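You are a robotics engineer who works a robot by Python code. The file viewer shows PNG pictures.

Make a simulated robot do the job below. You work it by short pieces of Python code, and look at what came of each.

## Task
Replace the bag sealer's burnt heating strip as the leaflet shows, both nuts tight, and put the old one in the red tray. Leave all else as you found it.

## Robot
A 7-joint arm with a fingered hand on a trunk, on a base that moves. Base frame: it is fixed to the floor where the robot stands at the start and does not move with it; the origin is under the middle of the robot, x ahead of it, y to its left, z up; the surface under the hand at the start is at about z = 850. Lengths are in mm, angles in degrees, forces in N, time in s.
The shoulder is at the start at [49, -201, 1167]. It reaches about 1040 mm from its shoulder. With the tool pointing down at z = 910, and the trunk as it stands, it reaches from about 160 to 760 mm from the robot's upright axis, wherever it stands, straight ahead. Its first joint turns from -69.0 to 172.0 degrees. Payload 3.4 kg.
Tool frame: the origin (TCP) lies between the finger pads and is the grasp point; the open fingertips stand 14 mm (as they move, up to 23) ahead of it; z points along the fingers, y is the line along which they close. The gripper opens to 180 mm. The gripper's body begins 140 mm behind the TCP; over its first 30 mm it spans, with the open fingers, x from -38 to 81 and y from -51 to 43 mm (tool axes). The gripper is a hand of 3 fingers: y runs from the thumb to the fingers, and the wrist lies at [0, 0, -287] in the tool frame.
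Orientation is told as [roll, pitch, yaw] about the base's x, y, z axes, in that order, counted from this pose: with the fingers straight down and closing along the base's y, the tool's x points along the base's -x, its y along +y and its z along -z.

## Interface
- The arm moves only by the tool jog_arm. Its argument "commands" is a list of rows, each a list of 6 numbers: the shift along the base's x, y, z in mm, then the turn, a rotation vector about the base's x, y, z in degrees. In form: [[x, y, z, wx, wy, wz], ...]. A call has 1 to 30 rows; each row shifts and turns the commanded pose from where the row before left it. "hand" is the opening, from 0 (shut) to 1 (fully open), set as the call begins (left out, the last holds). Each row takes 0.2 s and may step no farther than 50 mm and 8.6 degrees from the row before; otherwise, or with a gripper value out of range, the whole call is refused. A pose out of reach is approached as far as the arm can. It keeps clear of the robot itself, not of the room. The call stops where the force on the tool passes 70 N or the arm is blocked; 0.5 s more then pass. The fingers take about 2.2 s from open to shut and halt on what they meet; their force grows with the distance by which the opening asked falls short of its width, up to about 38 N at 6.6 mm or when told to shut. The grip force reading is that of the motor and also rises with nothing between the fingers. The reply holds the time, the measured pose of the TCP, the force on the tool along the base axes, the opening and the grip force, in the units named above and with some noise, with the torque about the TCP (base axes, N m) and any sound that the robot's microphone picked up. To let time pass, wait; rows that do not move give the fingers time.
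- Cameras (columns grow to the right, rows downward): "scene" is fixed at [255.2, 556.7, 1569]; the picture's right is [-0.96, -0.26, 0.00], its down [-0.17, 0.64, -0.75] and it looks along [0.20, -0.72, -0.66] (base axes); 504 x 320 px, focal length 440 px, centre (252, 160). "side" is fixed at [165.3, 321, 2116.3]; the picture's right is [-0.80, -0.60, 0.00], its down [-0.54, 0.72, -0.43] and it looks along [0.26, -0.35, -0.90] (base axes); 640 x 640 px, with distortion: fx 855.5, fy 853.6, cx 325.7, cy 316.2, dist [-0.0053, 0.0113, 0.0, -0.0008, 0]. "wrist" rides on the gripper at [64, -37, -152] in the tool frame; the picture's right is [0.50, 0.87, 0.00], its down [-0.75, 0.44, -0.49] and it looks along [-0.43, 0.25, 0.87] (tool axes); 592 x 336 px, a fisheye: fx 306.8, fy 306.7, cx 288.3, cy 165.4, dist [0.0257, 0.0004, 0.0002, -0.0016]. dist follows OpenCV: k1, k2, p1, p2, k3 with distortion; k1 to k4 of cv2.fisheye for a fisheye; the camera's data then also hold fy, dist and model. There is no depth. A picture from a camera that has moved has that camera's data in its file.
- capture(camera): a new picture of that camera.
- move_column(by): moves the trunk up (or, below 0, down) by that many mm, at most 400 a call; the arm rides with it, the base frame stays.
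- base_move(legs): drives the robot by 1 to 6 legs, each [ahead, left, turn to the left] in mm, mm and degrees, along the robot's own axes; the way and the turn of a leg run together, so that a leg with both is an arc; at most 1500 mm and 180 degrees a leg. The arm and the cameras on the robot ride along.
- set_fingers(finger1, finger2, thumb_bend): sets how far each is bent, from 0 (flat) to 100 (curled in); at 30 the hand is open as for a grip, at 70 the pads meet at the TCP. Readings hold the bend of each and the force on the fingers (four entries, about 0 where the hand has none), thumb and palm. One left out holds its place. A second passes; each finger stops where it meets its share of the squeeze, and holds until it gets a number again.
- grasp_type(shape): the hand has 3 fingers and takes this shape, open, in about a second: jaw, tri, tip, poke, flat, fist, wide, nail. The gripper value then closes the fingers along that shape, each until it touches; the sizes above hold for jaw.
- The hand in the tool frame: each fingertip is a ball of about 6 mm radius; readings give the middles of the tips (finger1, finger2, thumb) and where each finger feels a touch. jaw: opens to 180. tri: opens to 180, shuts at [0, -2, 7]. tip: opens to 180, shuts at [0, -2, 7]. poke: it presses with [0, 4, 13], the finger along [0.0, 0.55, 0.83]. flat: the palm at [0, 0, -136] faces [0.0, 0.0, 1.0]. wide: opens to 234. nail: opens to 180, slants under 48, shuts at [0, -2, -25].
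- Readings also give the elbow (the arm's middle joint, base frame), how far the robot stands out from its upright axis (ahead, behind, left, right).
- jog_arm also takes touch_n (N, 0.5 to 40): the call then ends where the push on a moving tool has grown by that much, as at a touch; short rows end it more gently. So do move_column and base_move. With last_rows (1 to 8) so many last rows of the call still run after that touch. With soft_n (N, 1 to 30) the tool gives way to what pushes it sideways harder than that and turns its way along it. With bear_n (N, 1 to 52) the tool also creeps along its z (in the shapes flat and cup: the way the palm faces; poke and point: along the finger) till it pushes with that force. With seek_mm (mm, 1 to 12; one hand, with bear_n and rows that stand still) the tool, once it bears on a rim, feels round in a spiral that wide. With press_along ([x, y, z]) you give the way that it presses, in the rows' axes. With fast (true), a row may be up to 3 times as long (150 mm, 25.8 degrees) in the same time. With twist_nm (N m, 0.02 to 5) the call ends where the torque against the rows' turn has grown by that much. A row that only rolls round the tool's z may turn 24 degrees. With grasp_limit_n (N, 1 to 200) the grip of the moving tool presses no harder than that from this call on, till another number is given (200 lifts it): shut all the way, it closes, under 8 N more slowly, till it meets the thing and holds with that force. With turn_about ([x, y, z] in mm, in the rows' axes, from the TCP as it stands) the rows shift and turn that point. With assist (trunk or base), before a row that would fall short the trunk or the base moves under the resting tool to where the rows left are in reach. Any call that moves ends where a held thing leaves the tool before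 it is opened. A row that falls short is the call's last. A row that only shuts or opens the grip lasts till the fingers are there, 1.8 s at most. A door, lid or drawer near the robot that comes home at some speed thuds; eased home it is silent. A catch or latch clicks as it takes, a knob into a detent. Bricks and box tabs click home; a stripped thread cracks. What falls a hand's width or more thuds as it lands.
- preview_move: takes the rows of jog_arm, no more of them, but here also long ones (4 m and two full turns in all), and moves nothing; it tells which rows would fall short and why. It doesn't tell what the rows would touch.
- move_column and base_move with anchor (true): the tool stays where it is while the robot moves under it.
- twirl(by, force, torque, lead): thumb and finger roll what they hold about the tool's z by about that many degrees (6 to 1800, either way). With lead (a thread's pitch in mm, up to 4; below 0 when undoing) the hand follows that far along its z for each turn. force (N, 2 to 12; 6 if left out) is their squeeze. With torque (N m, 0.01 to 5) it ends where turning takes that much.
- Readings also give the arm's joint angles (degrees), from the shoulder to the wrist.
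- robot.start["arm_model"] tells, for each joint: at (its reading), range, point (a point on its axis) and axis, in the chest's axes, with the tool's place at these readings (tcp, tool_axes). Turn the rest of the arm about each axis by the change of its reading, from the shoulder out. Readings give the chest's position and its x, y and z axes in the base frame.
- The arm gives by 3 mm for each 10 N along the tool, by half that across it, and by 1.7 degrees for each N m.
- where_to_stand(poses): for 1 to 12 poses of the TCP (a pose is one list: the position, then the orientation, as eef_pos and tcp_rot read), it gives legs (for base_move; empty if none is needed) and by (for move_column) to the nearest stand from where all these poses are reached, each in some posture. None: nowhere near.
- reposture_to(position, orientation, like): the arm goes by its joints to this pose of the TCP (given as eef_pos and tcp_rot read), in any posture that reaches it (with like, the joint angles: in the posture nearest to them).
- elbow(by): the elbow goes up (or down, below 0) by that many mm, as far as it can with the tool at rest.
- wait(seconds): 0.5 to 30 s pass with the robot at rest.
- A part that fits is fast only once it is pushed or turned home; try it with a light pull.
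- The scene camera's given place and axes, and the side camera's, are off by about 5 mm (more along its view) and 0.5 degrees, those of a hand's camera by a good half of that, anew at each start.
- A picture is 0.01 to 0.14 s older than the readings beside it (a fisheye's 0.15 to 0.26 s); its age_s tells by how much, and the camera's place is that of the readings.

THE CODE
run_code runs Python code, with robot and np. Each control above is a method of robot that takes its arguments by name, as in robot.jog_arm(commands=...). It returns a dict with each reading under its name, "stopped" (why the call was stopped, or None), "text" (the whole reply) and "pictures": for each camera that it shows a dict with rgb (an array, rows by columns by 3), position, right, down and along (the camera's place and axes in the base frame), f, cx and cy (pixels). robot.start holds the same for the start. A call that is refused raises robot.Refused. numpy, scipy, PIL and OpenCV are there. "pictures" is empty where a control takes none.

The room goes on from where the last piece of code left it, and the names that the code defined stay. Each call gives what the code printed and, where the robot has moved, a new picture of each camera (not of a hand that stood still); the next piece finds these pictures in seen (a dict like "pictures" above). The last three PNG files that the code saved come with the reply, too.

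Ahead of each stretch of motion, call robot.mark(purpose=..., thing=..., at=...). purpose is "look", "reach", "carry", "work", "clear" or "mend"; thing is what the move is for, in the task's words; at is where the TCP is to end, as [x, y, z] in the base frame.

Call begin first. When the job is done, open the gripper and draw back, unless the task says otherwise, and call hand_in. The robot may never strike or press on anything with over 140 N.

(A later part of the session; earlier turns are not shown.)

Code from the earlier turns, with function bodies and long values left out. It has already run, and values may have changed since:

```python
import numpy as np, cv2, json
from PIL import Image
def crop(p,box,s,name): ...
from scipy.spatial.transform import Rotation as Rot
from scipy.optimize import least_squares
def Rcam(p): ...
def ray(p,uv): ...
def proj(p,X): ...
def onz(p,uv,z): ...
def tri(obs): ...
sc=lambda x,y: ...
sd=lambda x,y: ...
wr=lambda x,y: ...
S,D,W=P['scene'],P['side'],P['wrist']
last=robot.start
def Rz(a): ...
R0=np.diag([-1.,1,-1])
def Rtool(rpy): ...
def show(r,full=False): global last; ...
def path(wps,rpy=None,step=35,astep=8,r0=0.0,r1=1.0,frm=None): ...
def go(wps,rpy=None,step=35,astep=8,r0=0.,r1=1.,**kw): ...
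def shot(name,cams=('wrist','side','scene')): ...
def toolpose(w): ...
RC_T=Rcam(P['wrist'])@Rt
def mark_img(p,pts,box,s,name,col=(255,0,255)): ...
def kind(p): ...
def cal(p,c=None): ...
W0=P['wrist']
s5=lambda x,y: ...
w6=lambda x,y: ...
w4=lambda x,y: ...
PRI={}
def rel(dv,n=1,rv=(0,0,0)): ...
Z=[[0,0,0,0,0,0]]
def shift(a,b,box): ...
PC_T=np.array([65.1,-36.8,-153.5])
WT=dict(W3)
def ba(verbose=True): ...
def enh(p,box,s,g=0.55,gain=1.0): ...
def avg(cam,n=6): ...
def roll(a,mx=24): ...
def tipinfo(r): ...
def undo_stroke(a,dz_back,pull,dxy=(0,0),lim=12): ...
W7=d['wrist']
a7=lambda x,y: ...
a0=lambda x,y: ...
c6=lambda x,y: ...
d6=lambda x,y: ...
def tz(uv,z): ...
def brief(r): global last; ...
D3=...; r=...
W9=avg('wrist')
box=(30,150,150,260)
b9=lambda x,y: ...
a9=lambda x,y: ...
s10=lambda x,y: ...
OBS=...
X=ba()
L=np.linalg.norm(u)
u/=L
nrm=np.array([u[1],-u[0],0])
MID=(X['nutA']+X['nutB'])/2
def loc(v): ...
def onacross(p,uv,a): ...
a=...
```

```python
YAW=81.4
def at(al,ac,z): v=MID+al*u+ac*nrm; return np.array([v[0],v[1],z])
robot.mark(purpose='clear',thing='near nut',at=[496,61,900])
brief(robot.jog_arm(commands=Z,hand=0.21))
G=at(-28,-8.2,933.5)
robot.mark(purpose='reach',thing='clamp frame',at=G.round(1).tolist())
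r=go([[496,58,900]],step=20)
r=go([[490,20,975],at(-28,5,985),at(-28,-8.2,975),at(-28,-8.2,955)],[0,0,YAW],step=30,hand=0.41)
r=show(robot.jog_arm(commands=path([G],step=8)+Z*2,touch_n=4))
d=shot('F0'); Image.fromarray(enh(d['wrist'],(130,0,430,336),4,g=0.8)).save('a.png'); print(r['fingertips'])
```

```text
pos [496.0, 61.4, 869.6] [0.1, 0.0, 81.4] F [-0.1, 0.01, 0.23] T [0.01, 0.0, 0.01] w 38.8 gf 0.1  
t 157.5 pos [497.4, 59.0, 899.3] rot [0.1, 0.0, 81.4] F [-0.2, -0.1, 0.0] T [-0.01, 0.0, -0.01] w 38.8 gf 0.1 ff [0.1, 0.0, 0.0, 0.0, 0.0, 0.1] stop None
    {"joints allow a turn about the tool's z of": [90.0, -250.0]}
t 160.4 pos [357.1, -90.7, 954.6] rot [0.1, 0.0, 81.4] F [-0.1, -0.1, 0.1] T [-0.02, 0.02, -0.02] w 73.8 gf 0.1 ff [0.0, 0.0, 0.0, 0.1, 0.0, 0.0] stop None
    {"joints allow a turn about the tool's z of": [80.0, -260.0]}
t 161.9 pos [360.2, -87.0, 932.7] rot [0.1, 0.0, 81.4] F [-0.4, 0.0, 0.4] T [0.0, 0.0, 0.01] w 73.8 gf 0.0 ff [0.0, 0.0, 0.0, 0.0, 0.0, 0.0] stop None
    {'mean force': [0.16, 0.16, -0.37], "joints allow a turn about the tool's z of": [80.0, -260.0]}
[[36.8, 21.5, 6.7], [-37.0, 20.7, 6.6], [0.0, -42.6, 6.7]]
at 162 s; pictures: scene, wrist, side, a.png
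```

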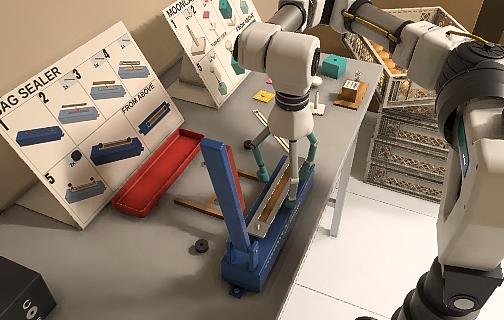

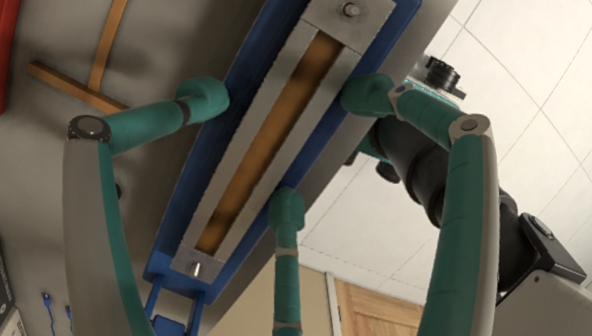

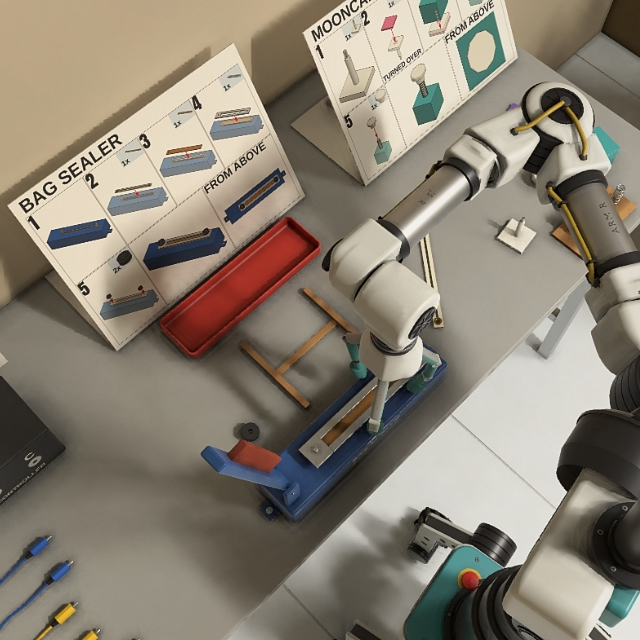

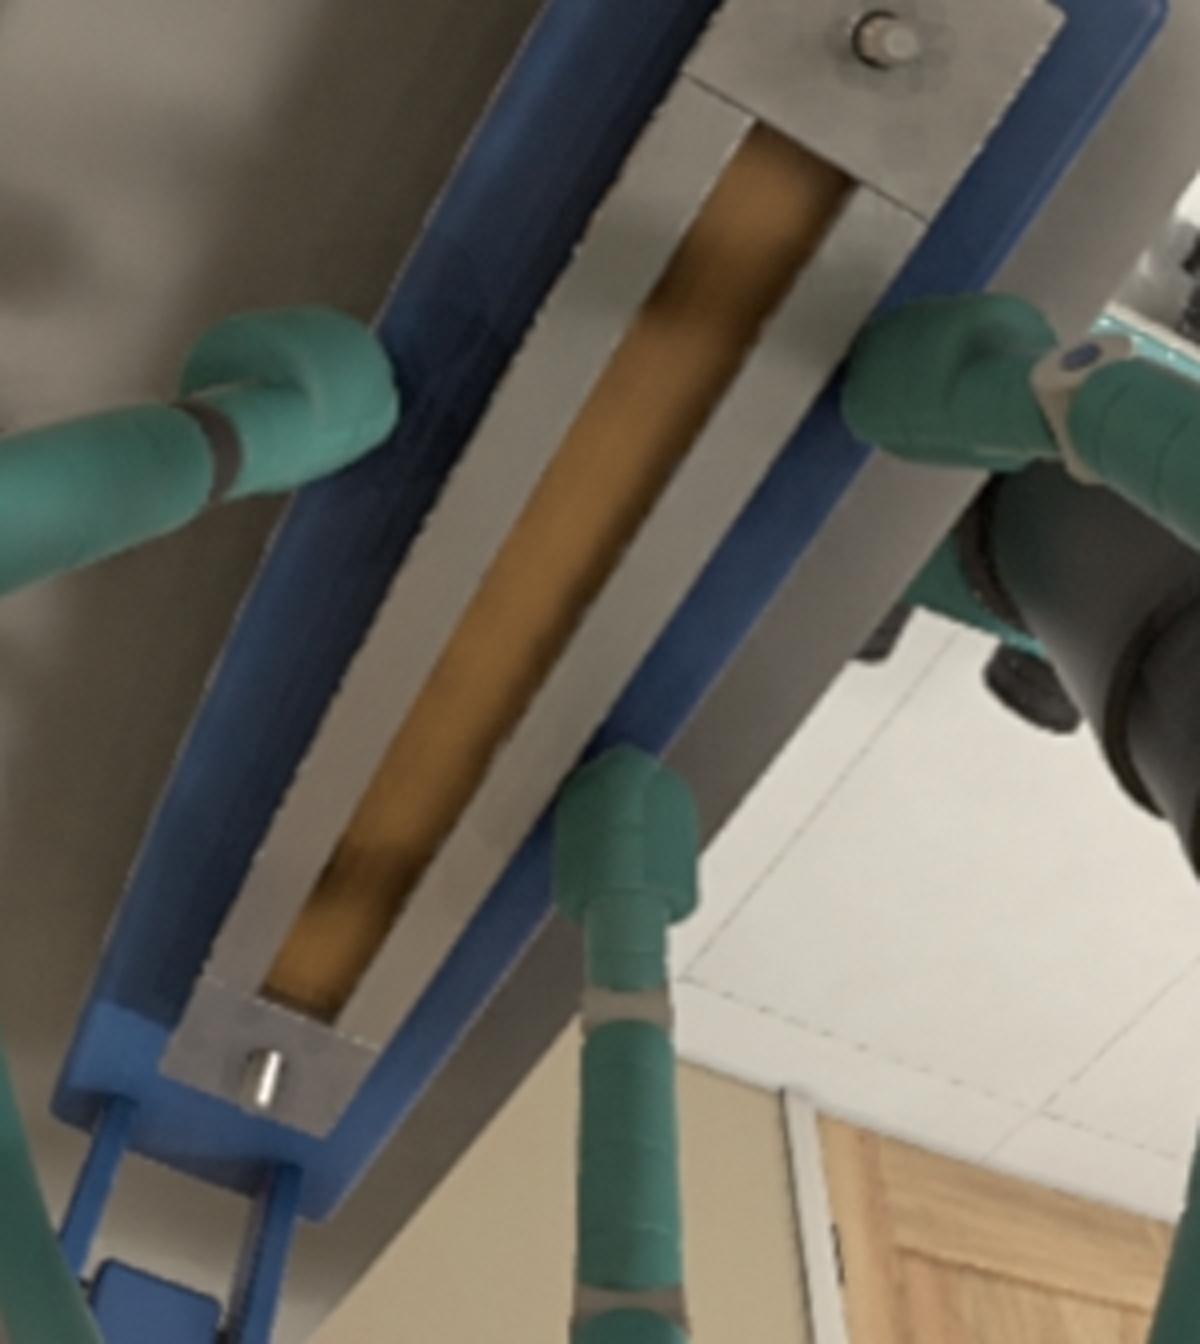

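```python
W10=d['wrist']; f4=lambda x,y:(x/4+130,y/4)
def toolpose(w):
    R=Rcam(w).T@RC_T; return w['position']-R@PC_T, R
def fitpose(model,uvs,z0=5,fixroll=True,sig=None):
    """pose of a part (x along toward A, y across, z up) in the tool frame, from the wrist picture"""
    Rb=np.array([[-1,0,0],[0,-1,0],[0,0,-1]],float)  # rows: tool axes in (along, across, up); left-handed part axes
    model=np.array(model,float); uvs=np.array(uvs,float); c=cal(WT)
    def pts(x,m=model): return Rot.from_rotvec(x[3:],degrees=True).apply(m@Rb.T)+x[:3]
    def f(x): return np.r_[((proj(c,pts(x))-uvs)/0.4).ravel(),x[3]/(0.7 if fixroll else 10),x[4]/10]
    o=least_squares(f,[-28,-8,z0,0,0,0]); sg=np.sqrt(np.diag(np.linalg.inv(o.jac.T@o.jac)))
    print('pose',o.x.round(2),'+-',sg.round(2),'res',(proj(c,pts(o.x))-uvs).round(1).tolist())
    return o.x,(lambda m:pts(o.x,np.atleast_2d(np.array(m,float))))
FM=[(122,18.75,0),(122,-18.75,0),(-122,-18.75,0),(-87.8,18.75,0),(-87.8,-18.75,0),(87.8,18.75,0),(87.8,-18.75,0),(-105,0,0)]
uv=[f4(160,1070),f4(326,1137),f4(1065,12),f4(683,73),f4(927,221),f4(203,974),f4(379,1047),f4(879,39)]
x,F=fitpose(FM,uv)
print('toolpose',toolpose(W10)[0],Rot.from_matrix(toolpose(W10)[1]@R0).as_euler('xyz',degrees=True),'reading',d['pos'],'want',G)
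for q in uv: print(loc(onz(cal(W10),q,929)))
```

```text
pose [-25.91  -7.39   4.57   0.18   0.08   0.01] +- [0.12 0.12 0.38 0.47 0.22 0.07] res [[-0.4, 0.2], [-0.6, 0.1], [0.1, 0.0], [-0.1, 0.1], [-0.1, 0.4], [0.2, -0.4], [1.0, -0.0], [-0.1, -0.5]]
toolpose [361.02 -86.5  934.15] [ 0.22 -0.02 81.44] reading [360.2 -87.  932.7] want [359.2 -88.3 933.5]
[122.   19.1 929. ]
[122.1 -18.7 929. ]
[-122.2  -18.2  929. ]
[-87.9  19.4 929. ]
[-88.1 -18.1 929. ]
[ 88.8  19.4 929. ]
[ 88.8 -17.6 929. ]
[-104.9    0.4  929. ]
at 162 s; pictures: none, as the robot has not moved
```

```python
def true_pose():
    w=robot.capture(camera='wrist')['pictures']['wrist']; p,R=toolpose(w)
    return p,Rot.from_matrix(R@R0).as_euler('xyz',degrees=True),w
def sync():
    global last
    p,e,w=true_pose(); last=dict(last); last['eef_pos']=p.round(2).tolist(); last['tcp_rot']=e.round(2).tolist(); print('  true',p.round(1),e.round(2)); return w
r=show(robot.jog_arm(commands=[list(np.r_[-0.8*nrm[:2],-0.2,0,0,0])]+Z*5,hand=0,grasp_limit_n=14)); print(r['fingertips'])
r=show(robot.wait(seconds=0.5)); W11=sync()
Image.fromarray(enh(W11,(130,0,430,336),4,g=0.8)).save('a.png')
```

```text
t 164.6 pos [358.2, -86.9, 932.5] rot [0.2, 0.0, 81.5] F [-4.9, 0.8, -1.0] T [-0.01, 0.02, 0.01] w 42.9 gf 13.6 ff [11.3, 10.6, 0.0, 0.0, 17.8, 0.0] stop None
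    {'mean force': [-2.08, 0.35, 0.1], 'touch': [[11.9, 8.4, 5.3], [-12.9, 9.2, 5.0], [0.1, -28.8, 7.1]], "joints allow a turn about the tool's z of": [80.0, -260.0]}
[[11.8, 12.0, 4.7], [-13.0, 12.5, 4.5], [0.1, -33.4, 7.1]]
t 165.1 pos [358.1, -86.8, 932.5] rot [0.2, 0.0, 81.5] F [-3.3, 0.5, 0.0] T [0.03, 0.04, -0.06] w 43.3 gf 14.5 ff [11.6, 10.5, 0.0, 0.1, 18.3, 0.0] stop None
    {'mean force': [-4.1, 0.39, 0.35], 'touch': [[11.8, 7.7, 5.5], [-13.2, 8.6, 5.8], [0.3, -29.7, 7.0]]}
  true [358.5 -86.3 933.3] [ 0.24 -0.07 81.43]
at 165 s; pictures: scene, wrist, side, a.png
```

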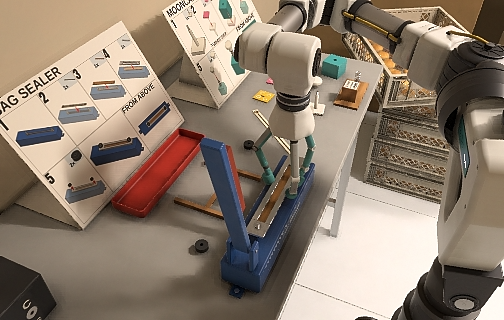

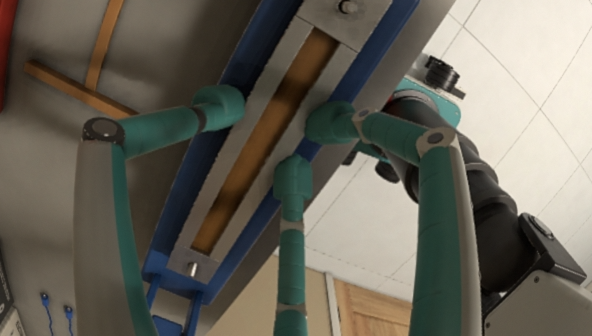

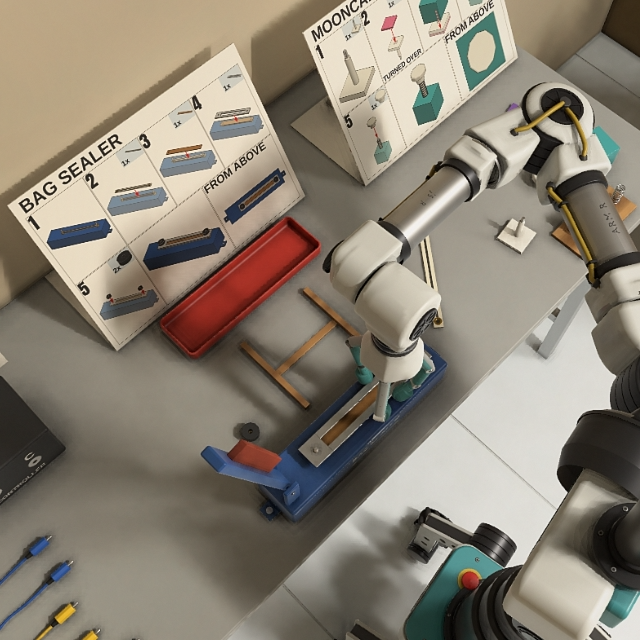

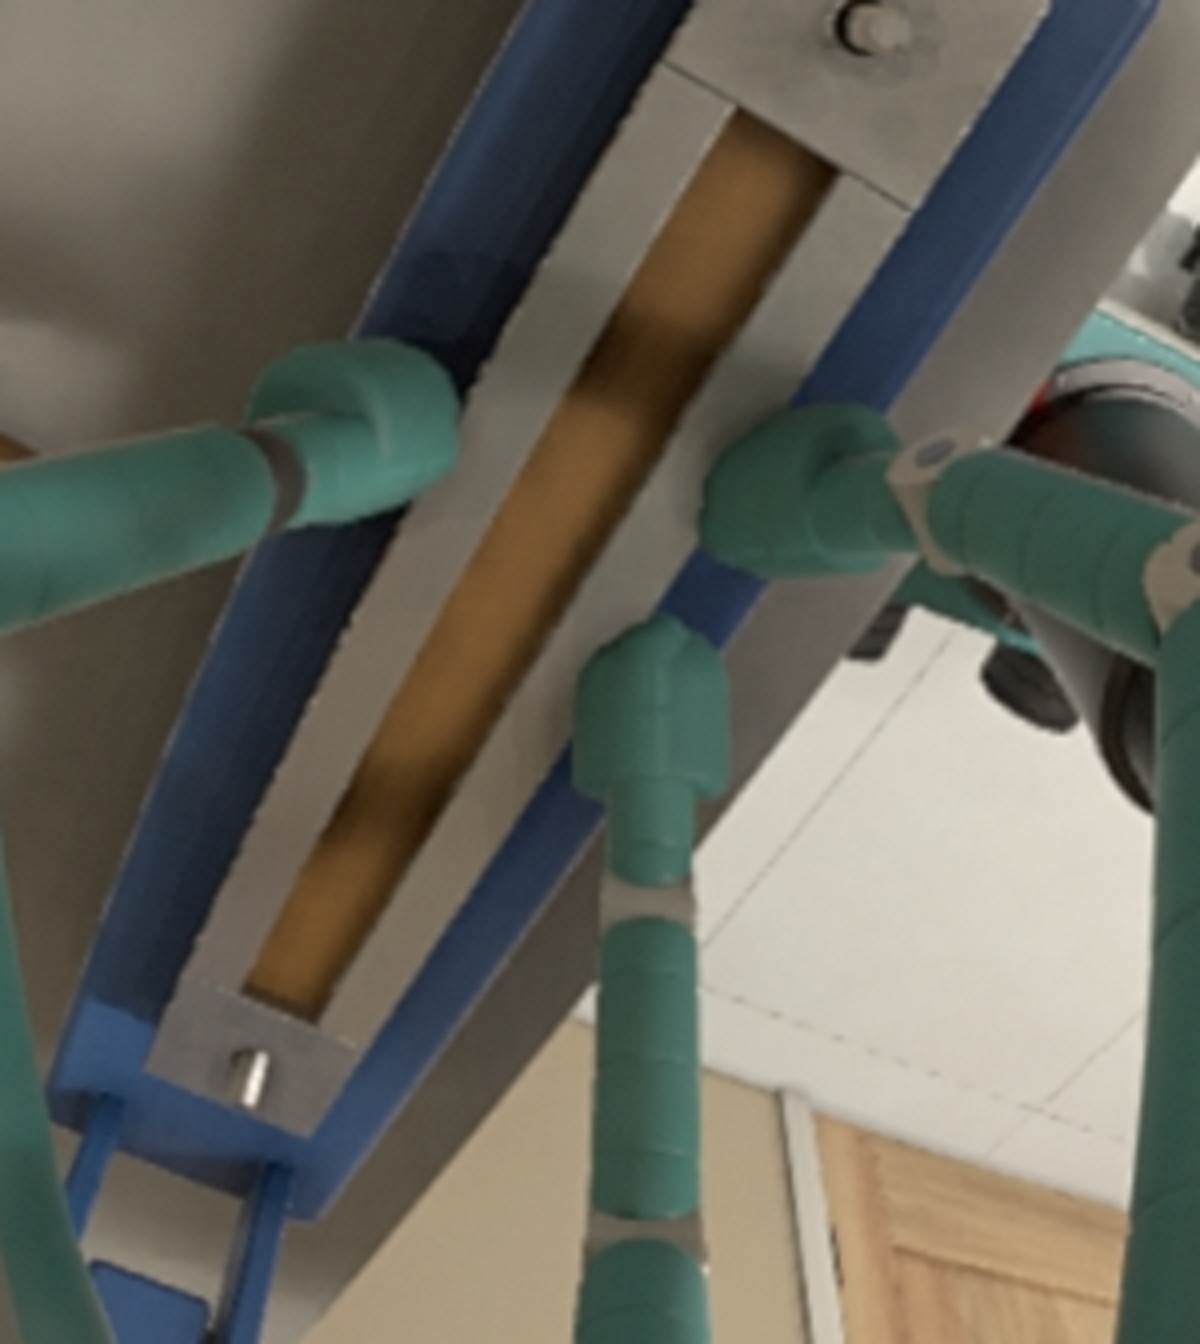

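```python
robot.mark(purpose='carry',thing='clamp frame',at=at(-31,190,869).round(1).tolist())
r=show(robot.jog_arm(commands=[list(np.r_[-1.5*nrm[:2],0.5,0,0,0])]+rel([0,0,23],6)+Z*2,touch_n=7)); print(r['fingertips'])
W12=sync(); Image.fromarray(enh(W12,(130,0,430,336),4,g=0.8)).save('a.png')
```

```text
t 167.6 pos [359.0, -87.2, 956.0] rot [0.1, 0.0, 81.5] F [-0.4, 1.3, -0.7] T [0.04, -0.01, 0.03] w 41.5 gf 14.1 ff [9.0, 8.5, 0.0, 0.0, 17.6, 0.0] stop None
    {'mean force': [0.13, 0.33, -0.89], 'touch': [[6.7, 7.9, 3.8], [-8.2, 8.0, 3.9], [0.3, -29.8, 6.7]], "joints allow a turn about the tool's z of": [80.0, -260.0]}
[[7.1, 12.1, 4.2], [-8.4, 11.9, 2.6], [0.1, -33.4, 7.1]]
  true [356.9 -85.9 955.4] [ 0.25  0.07 81.52]
at 168 s; pictures: scene, wrist, side, a.png
```

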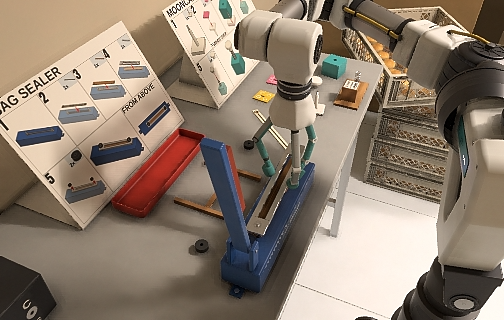

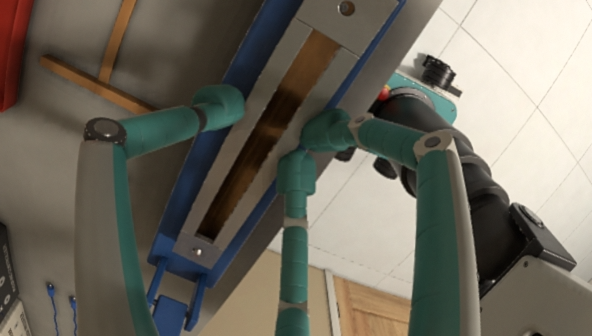

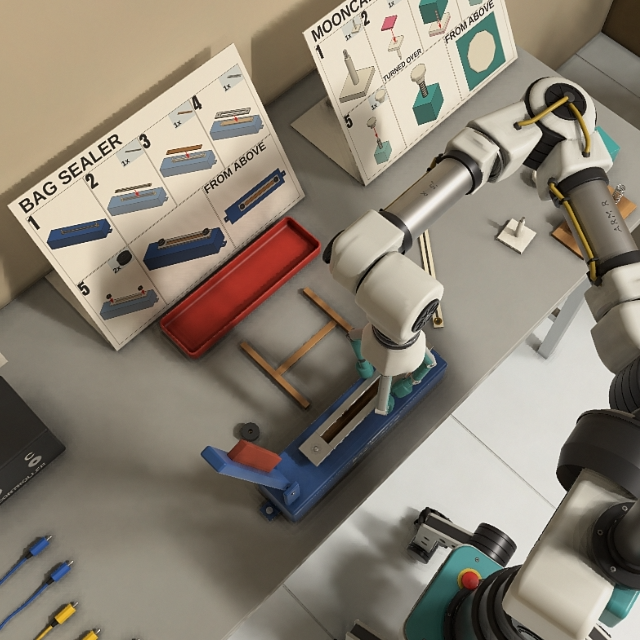

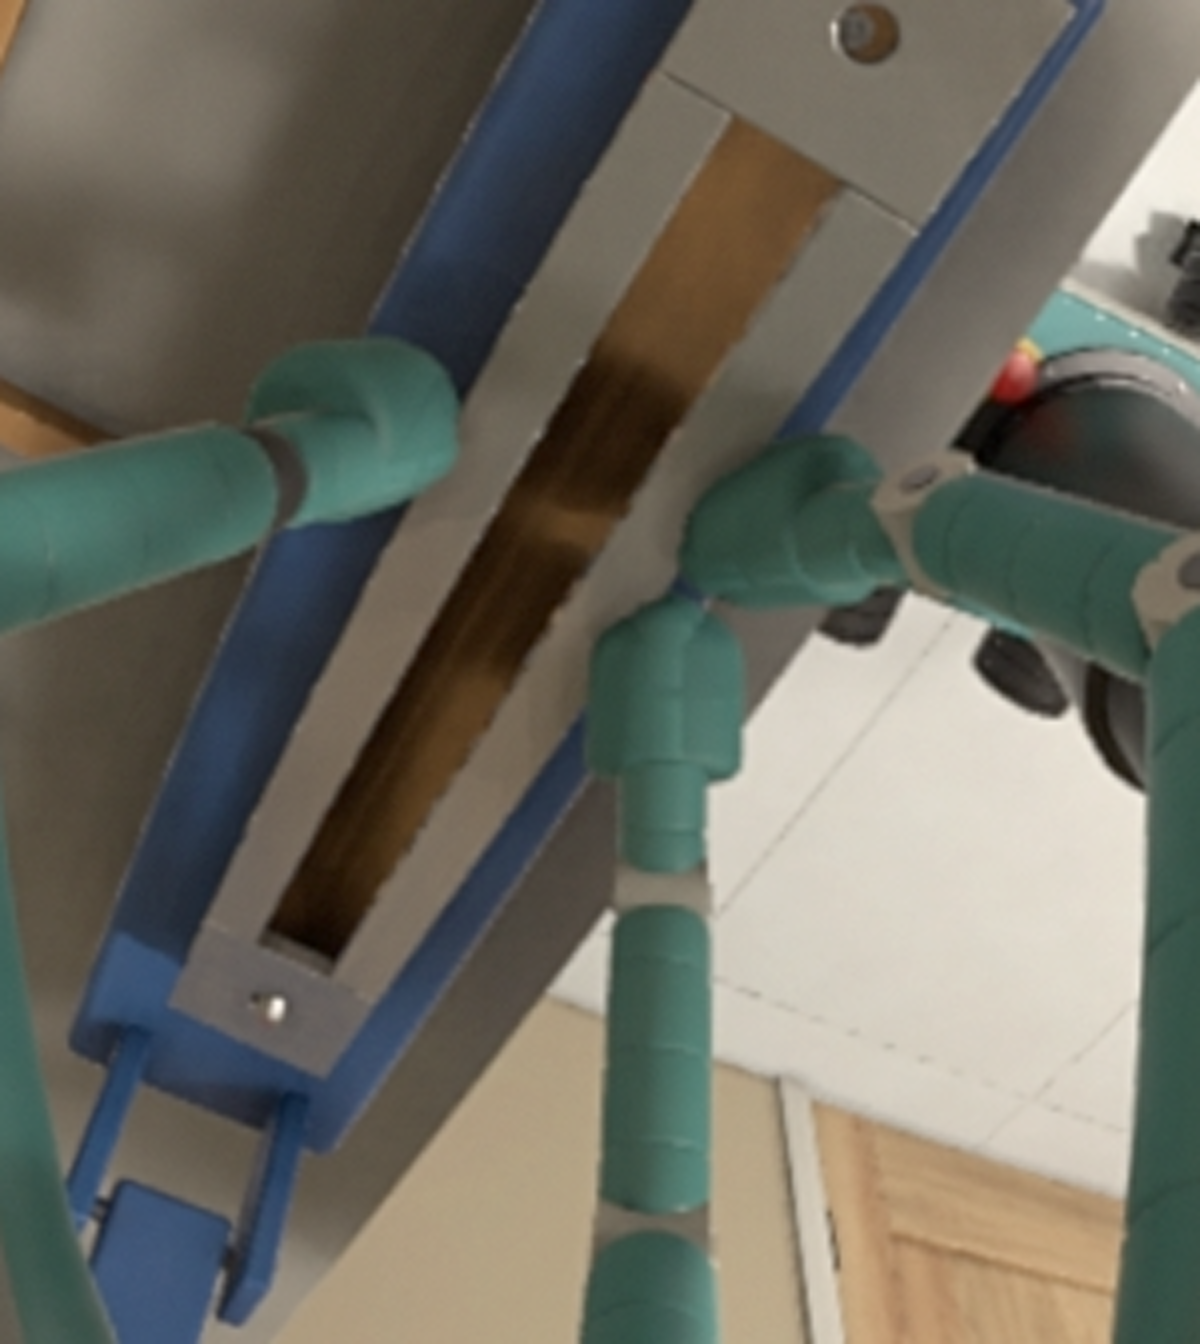

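```python
uv=[f4(168,1005),f4(326,1076),f4(1075,8),f4(663,72),f4(918,235),f4(207,924),f4(374,1003),f4(866,33)]
x,F=fitpose(FM,uv)
def tobase(w,pt): p,R=toolpose(w); return p+np.atleast_2d(pt)@R.T
for q in tobase(W12,F([(105,0,0),(-105,0,0),(0,0,0)])): print(loc(q))
print('stud B tip',loc(onz(cal(W12),f4(856,31),941)),'stud A tip',loc(onz(cal(W12),f4(274,1010),941)))
Image.fromarray(enh(W12,(320,0,380,40),16,g=0.8)).save('a.png')
```

```text
pose [-26.61 -10.4    6.18  -1.44   6.95   0.09] +- [0.1  0.12 0.38 0.46 0.19 0.07] res [[-0.2, 0.8], [-0.6, 0.3], [0.2, 0.3], [-1.1, 0.2], [0.1, -0.9], [-0.1, -0.4], [0.9, -0.8], [0.7, 0.5]]
[104.9  -0.8 936.3]
[-103.5   -0.2  962. ]
[  0.7  -0.5 949.1]
stud B tip [-105.    -2.1  941. ] stud A tip [100.4  -1.7 941. ]
at 168 s; pictures: a.png
```

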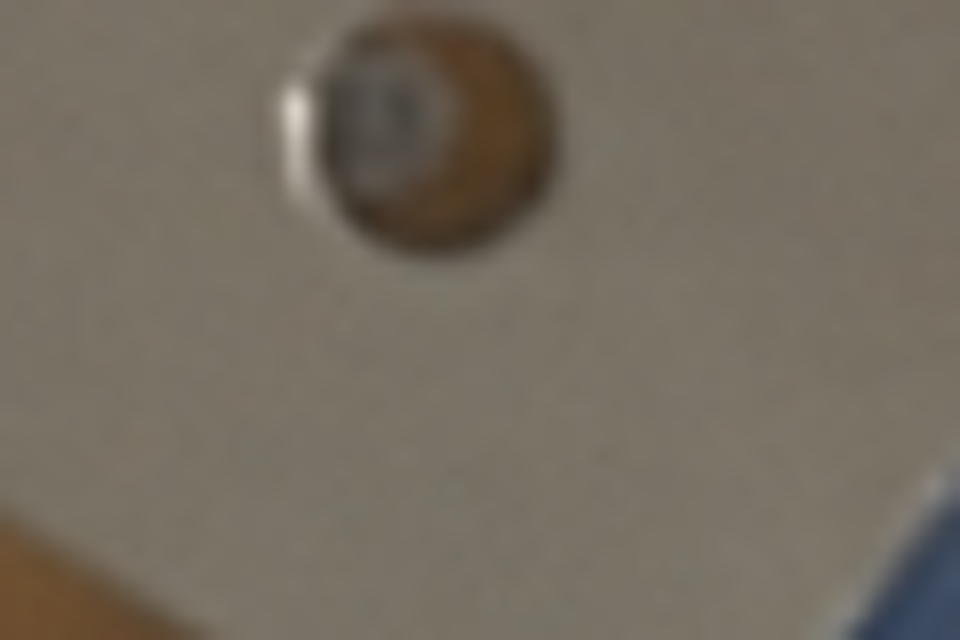

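```python
robot.mark(purpose='mend',thing='clamp frame: lower it back to grip it at its middle',at=[357.3,-86,934])
r=show(robot.jog_arm(commands=rel([0.3,-0.3,-21.5],8)+Z*2,touch_n=4)); print(r['fingertips'])
W13=sync(); Image.fromarray(enh(W13,(130,0,430,336),4,g=0.8)).save('a.png')
```

```text
t 169.9 pos [357.8, -86.8, 935.7] rot [0.1, 0.0, 81.4] F [-1.4, -0.5, 0.8] T [0.0, 0.0, 0.0] w 41.4 gf 13.7 ff [8.4, 8.7, 0.0, 0.0, 16.0, 0.0] stop None
    {'mean force': [-0.87, 0.54, -0.05], 'touch': [[6.7, 8.1, 3.0], [-7.2, 7.6, 3.0], [-0.1, -30.2, 6.6]], "joints allow a turn about the tool's z of": [80.0, -260.0]}
[[5.7, 11.6, 3.4], [-7.3, 12.5, 3.3], [0.1, -33.4, 7.1]]
  true [358.5 -85.1 935.1] [ 0.13 -0.05 81.46]
at 170 s; pictures: scene, wrist, side, a.png
```

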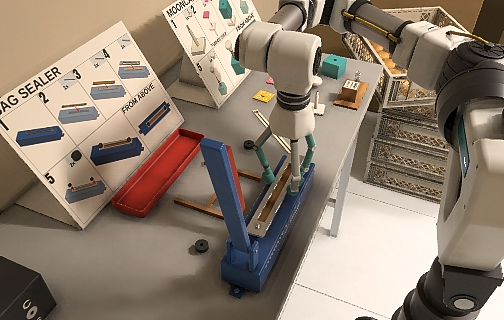

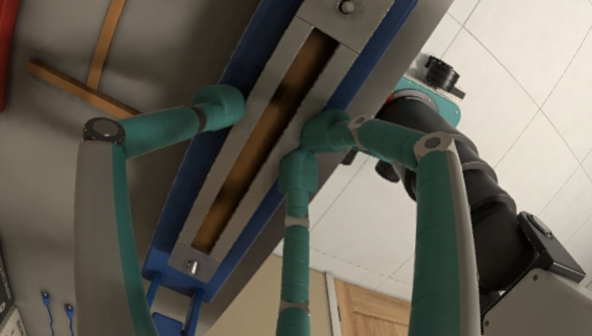

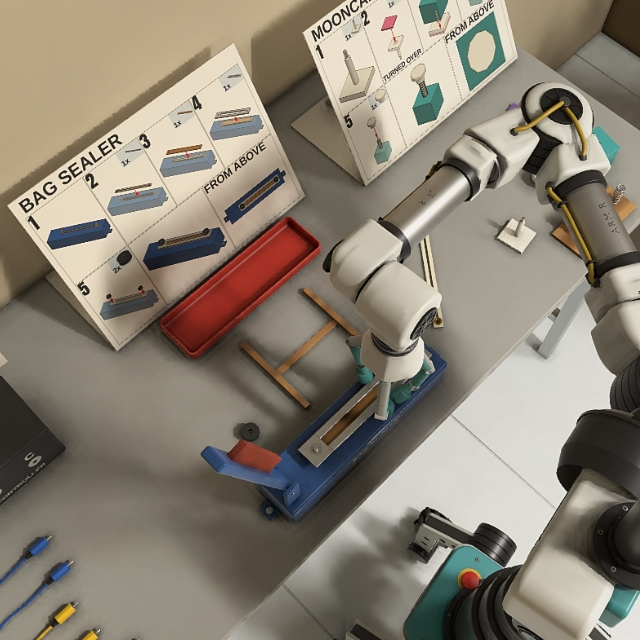

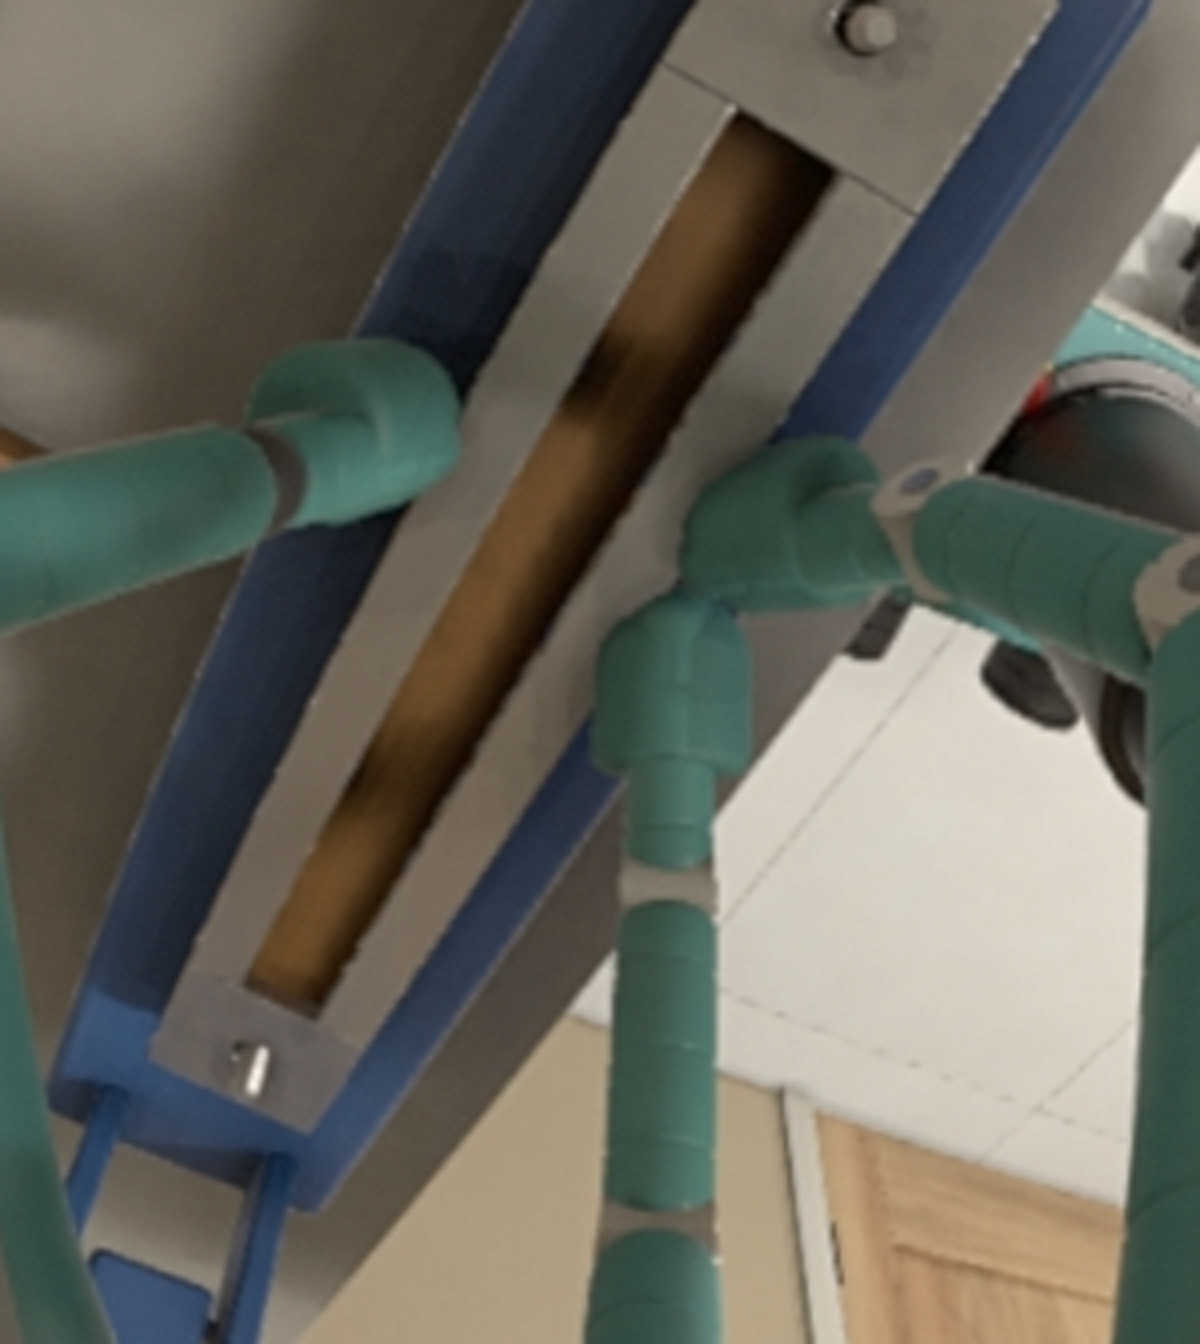

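```python
brief(robot.jog_arm(commands=Z,hand=0.41)); sync()
G=at(0,-8.5,932.6)
robot.mark(purpose='mend',thing='clamp frame: grip at its middle',at=G.round(1).tolist())
r=brief(robot.jog_arm(commands=path([G],step=10)+Z)); sync()
r=show(robot.set_fingers(finger1=59.5,finger2=59.5,thumb_bend=70),True)
r=show(robot.wait(seconds=0.5)); print(r['fingertips']); W14=sync()
Image.fromarray(enh(W14,(130,0,430,336),4,g=0.8)).save('a.png')
```

```text
pos [357.9, -87.0, 935.6] [0.1, 0.0, 81.4] F [-0.39, -0.07, -0.05] T [-0.01, 0.01, -0.02] w 73.9 gf 0.1  
  true [358.5 -85.3 935. ] [ 0.11 -0.05 81.45]
  pos [363.5, -61.6, 932.0] [0.1, 0.1, 81.4] F [0.9, 0.6, -0.6] T [0.0, 0.02, 0.01] w 73.6 gf 0.0  
  true [362.9 -59.9 930.9] [ 0.22 -0.02 81.41]
time_s: 174.3
eef_pos: [363.8, -61.5, 932.0]
tcp_rot: [0.1, 0.0, 81.4]
force: [-0.3, -0.6, 0.0]
mean force: [0.93, 0.08, -0.03]
ft_torque: [0.02, 0.02, -0.02]
width: 38.2
gripper_force: 5.8
shape: fingers
bend: [59.0, 59.0, 63.0]
finger forces: [2.9, 3.0, 0.0, 0.1, 6.0, 0.0]
fingertips: [[27.6, 16.1, 6.4], [-27.0, 16.0, 7.8], [-0.2, -29.5, 11.2]]
touch: [[26.2, 10.5, 7.1], [-27.1, 11.1, 8.5], [-0.2, -26.9, 8.1]]
joint angles: [99.0, 38.0, -85.0, 123.9, -83.8, 94.6, 94.7]
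elbow: [370.3, -412.2, 1189.7]
trunk travel left (down, up): [-274.0, 269.0]
robot x, y, heading: [1.4, -0.4, -0.0]
stands out: [473.0, 255.0, 238.0, 486.0]
chest position: [33.8, -3.2, 1168.9]
chest axes: [[0.9951, 0.0004, -0.0988], [0.0, 1.0, 0.0036], [0.0988, -0.0036, 0.9951]]
t 174.9 pos [363.6, -61.5, 931.9] rot [0.1, 0.0, 81.4] F [-0.2, -0.5, 0.3] T [0.01, 0.03, 0.01] w 38.1 gf 6.1 ff [3.1, 3.1, 0.1, 0.1, 6.0, 0.0] stop None
    {'mean force': [0.2, 0.2, 0.1], 'touch': [[27.1, 11.1, 6.7], [-26.2, 11.0, 7.6], [-1.0, -26.8, 6.9]]}
[[27.6, 16.1, 6.4], [-27.0, 16.0, 7.8], [-0.2, -29.5, 11.2]]
  true [363.  -59.8 930.8] [ 0.22 -0.11 81.4 ]
at 175 s; pictures: scene, wrist, side, a.png
```

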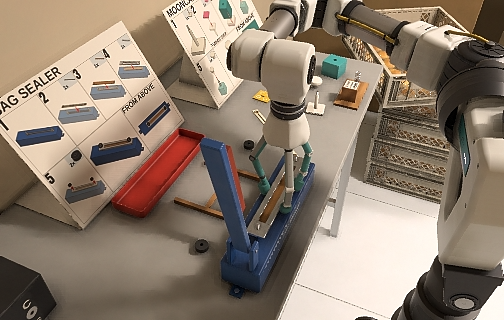

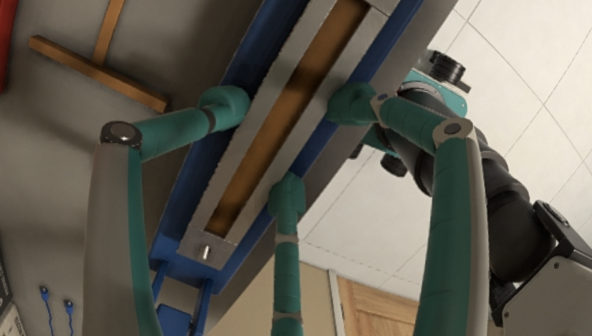

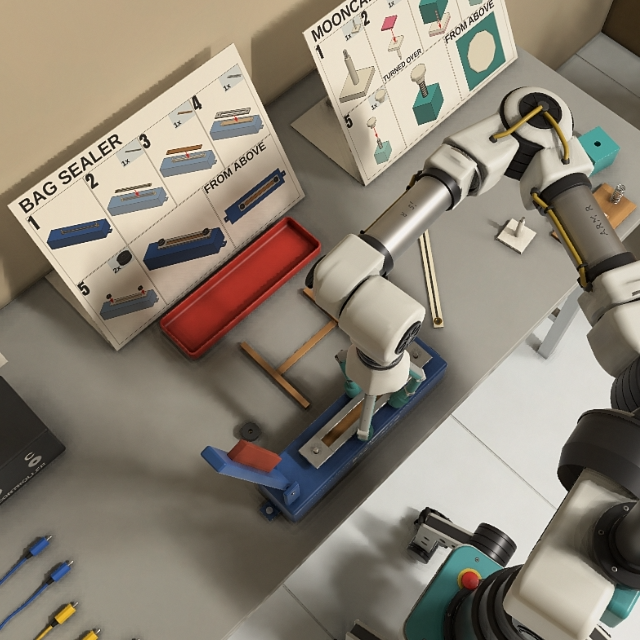

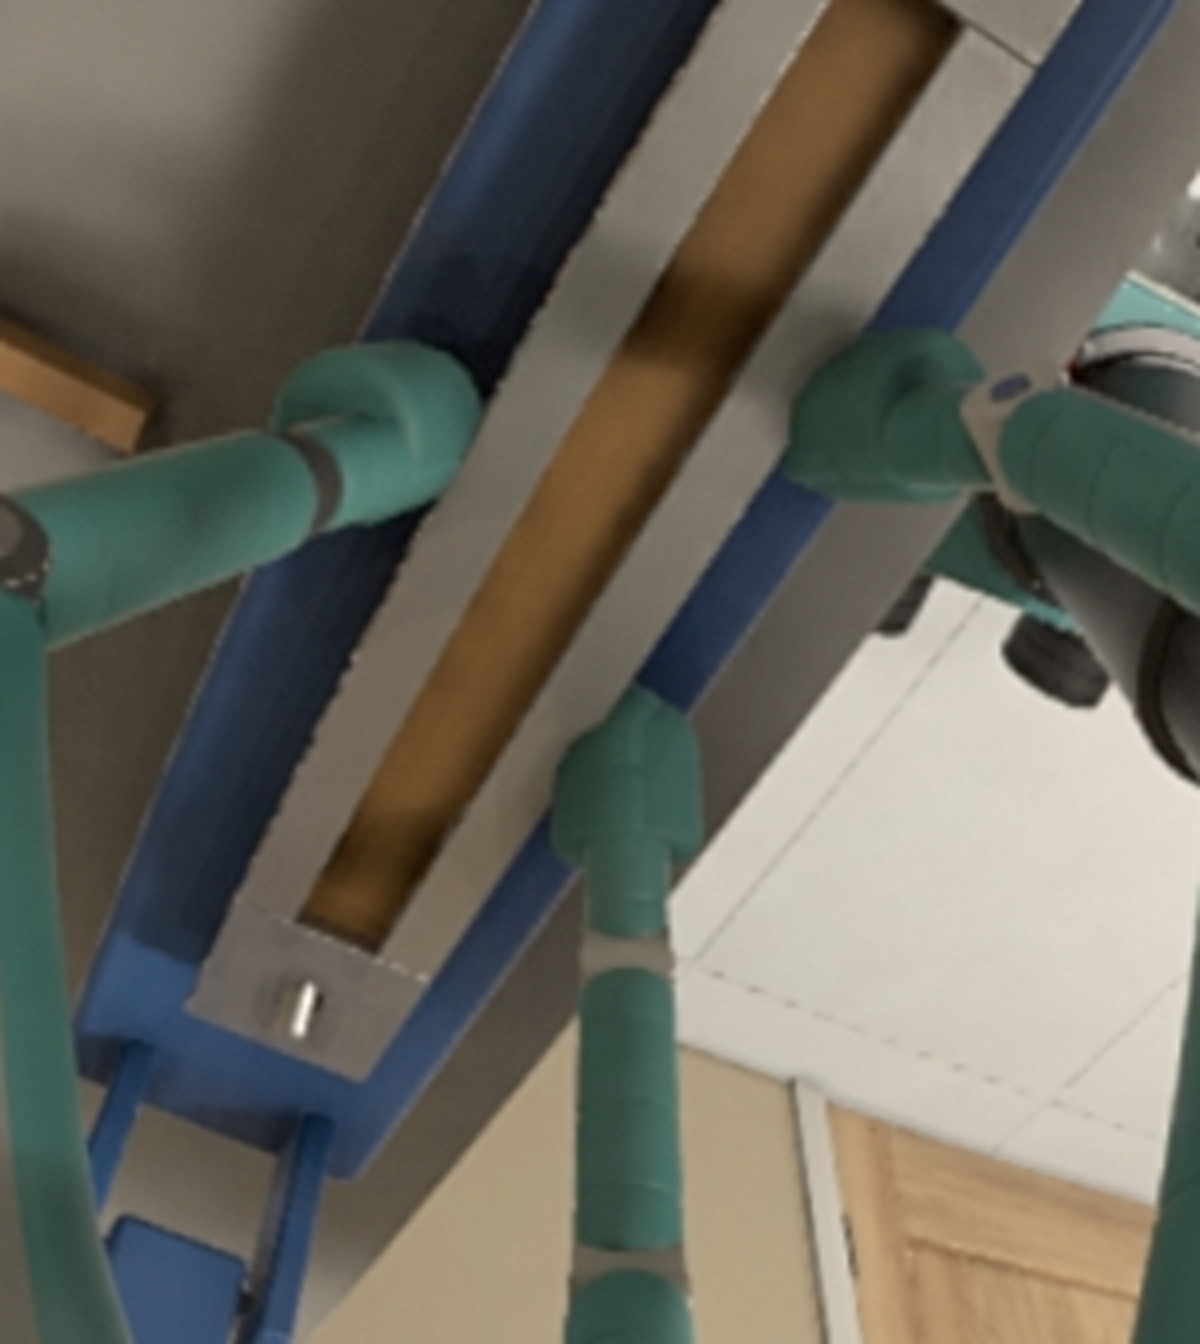

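```python
robot.mark(purpose='carry',thing='clamp frame',at=at(-5,191,867).round(1).tolist())
r=show(robot.jog_arm(commands=rel([0,0,26],6)+Z*2,touch_n=6)); print(r['fingertips'])
W15=sync(); Image.fromarray(enh(W15,(130,0,430,336),4,g=0.8)).save('a.png')
crop(avg('side'),(290,300,470,480),6,'b.png'); crop(avg('scene'),(230,140,330,250),10,'c.png')
```

```text
t 176.6 pos [364.0, -62.3, 958.8] rot [0.1, 0.0, 81.4] F [-1.0, -0.9, -0.5] T [-0.04, 0.02, 0.03] w 38.1 gf 6.2 ff [3.1, 3.1, 0.1, 0.1, 5.9, 0.0] stop None
    {'mean force': [-0.24, 0.49, -0.5], 'touch': [[27.2, 10.8, 6.8], [-26.7, 10.5, 7.6], [0.0, -27.2, 6.3]], "joints allow a turn about the tool's z of": [80.0, -260.0]}
[[27.6, 16.1, 6.4], [-27.0, 16.0, 7.8], [-0.2, -29.5, 11.2]]
  true [363.2 -60.  957.9] [ 0.18 -0.11 81.45]
at 177 s; pictures: scene, wrist, side, a.png, b.png, c.png
```

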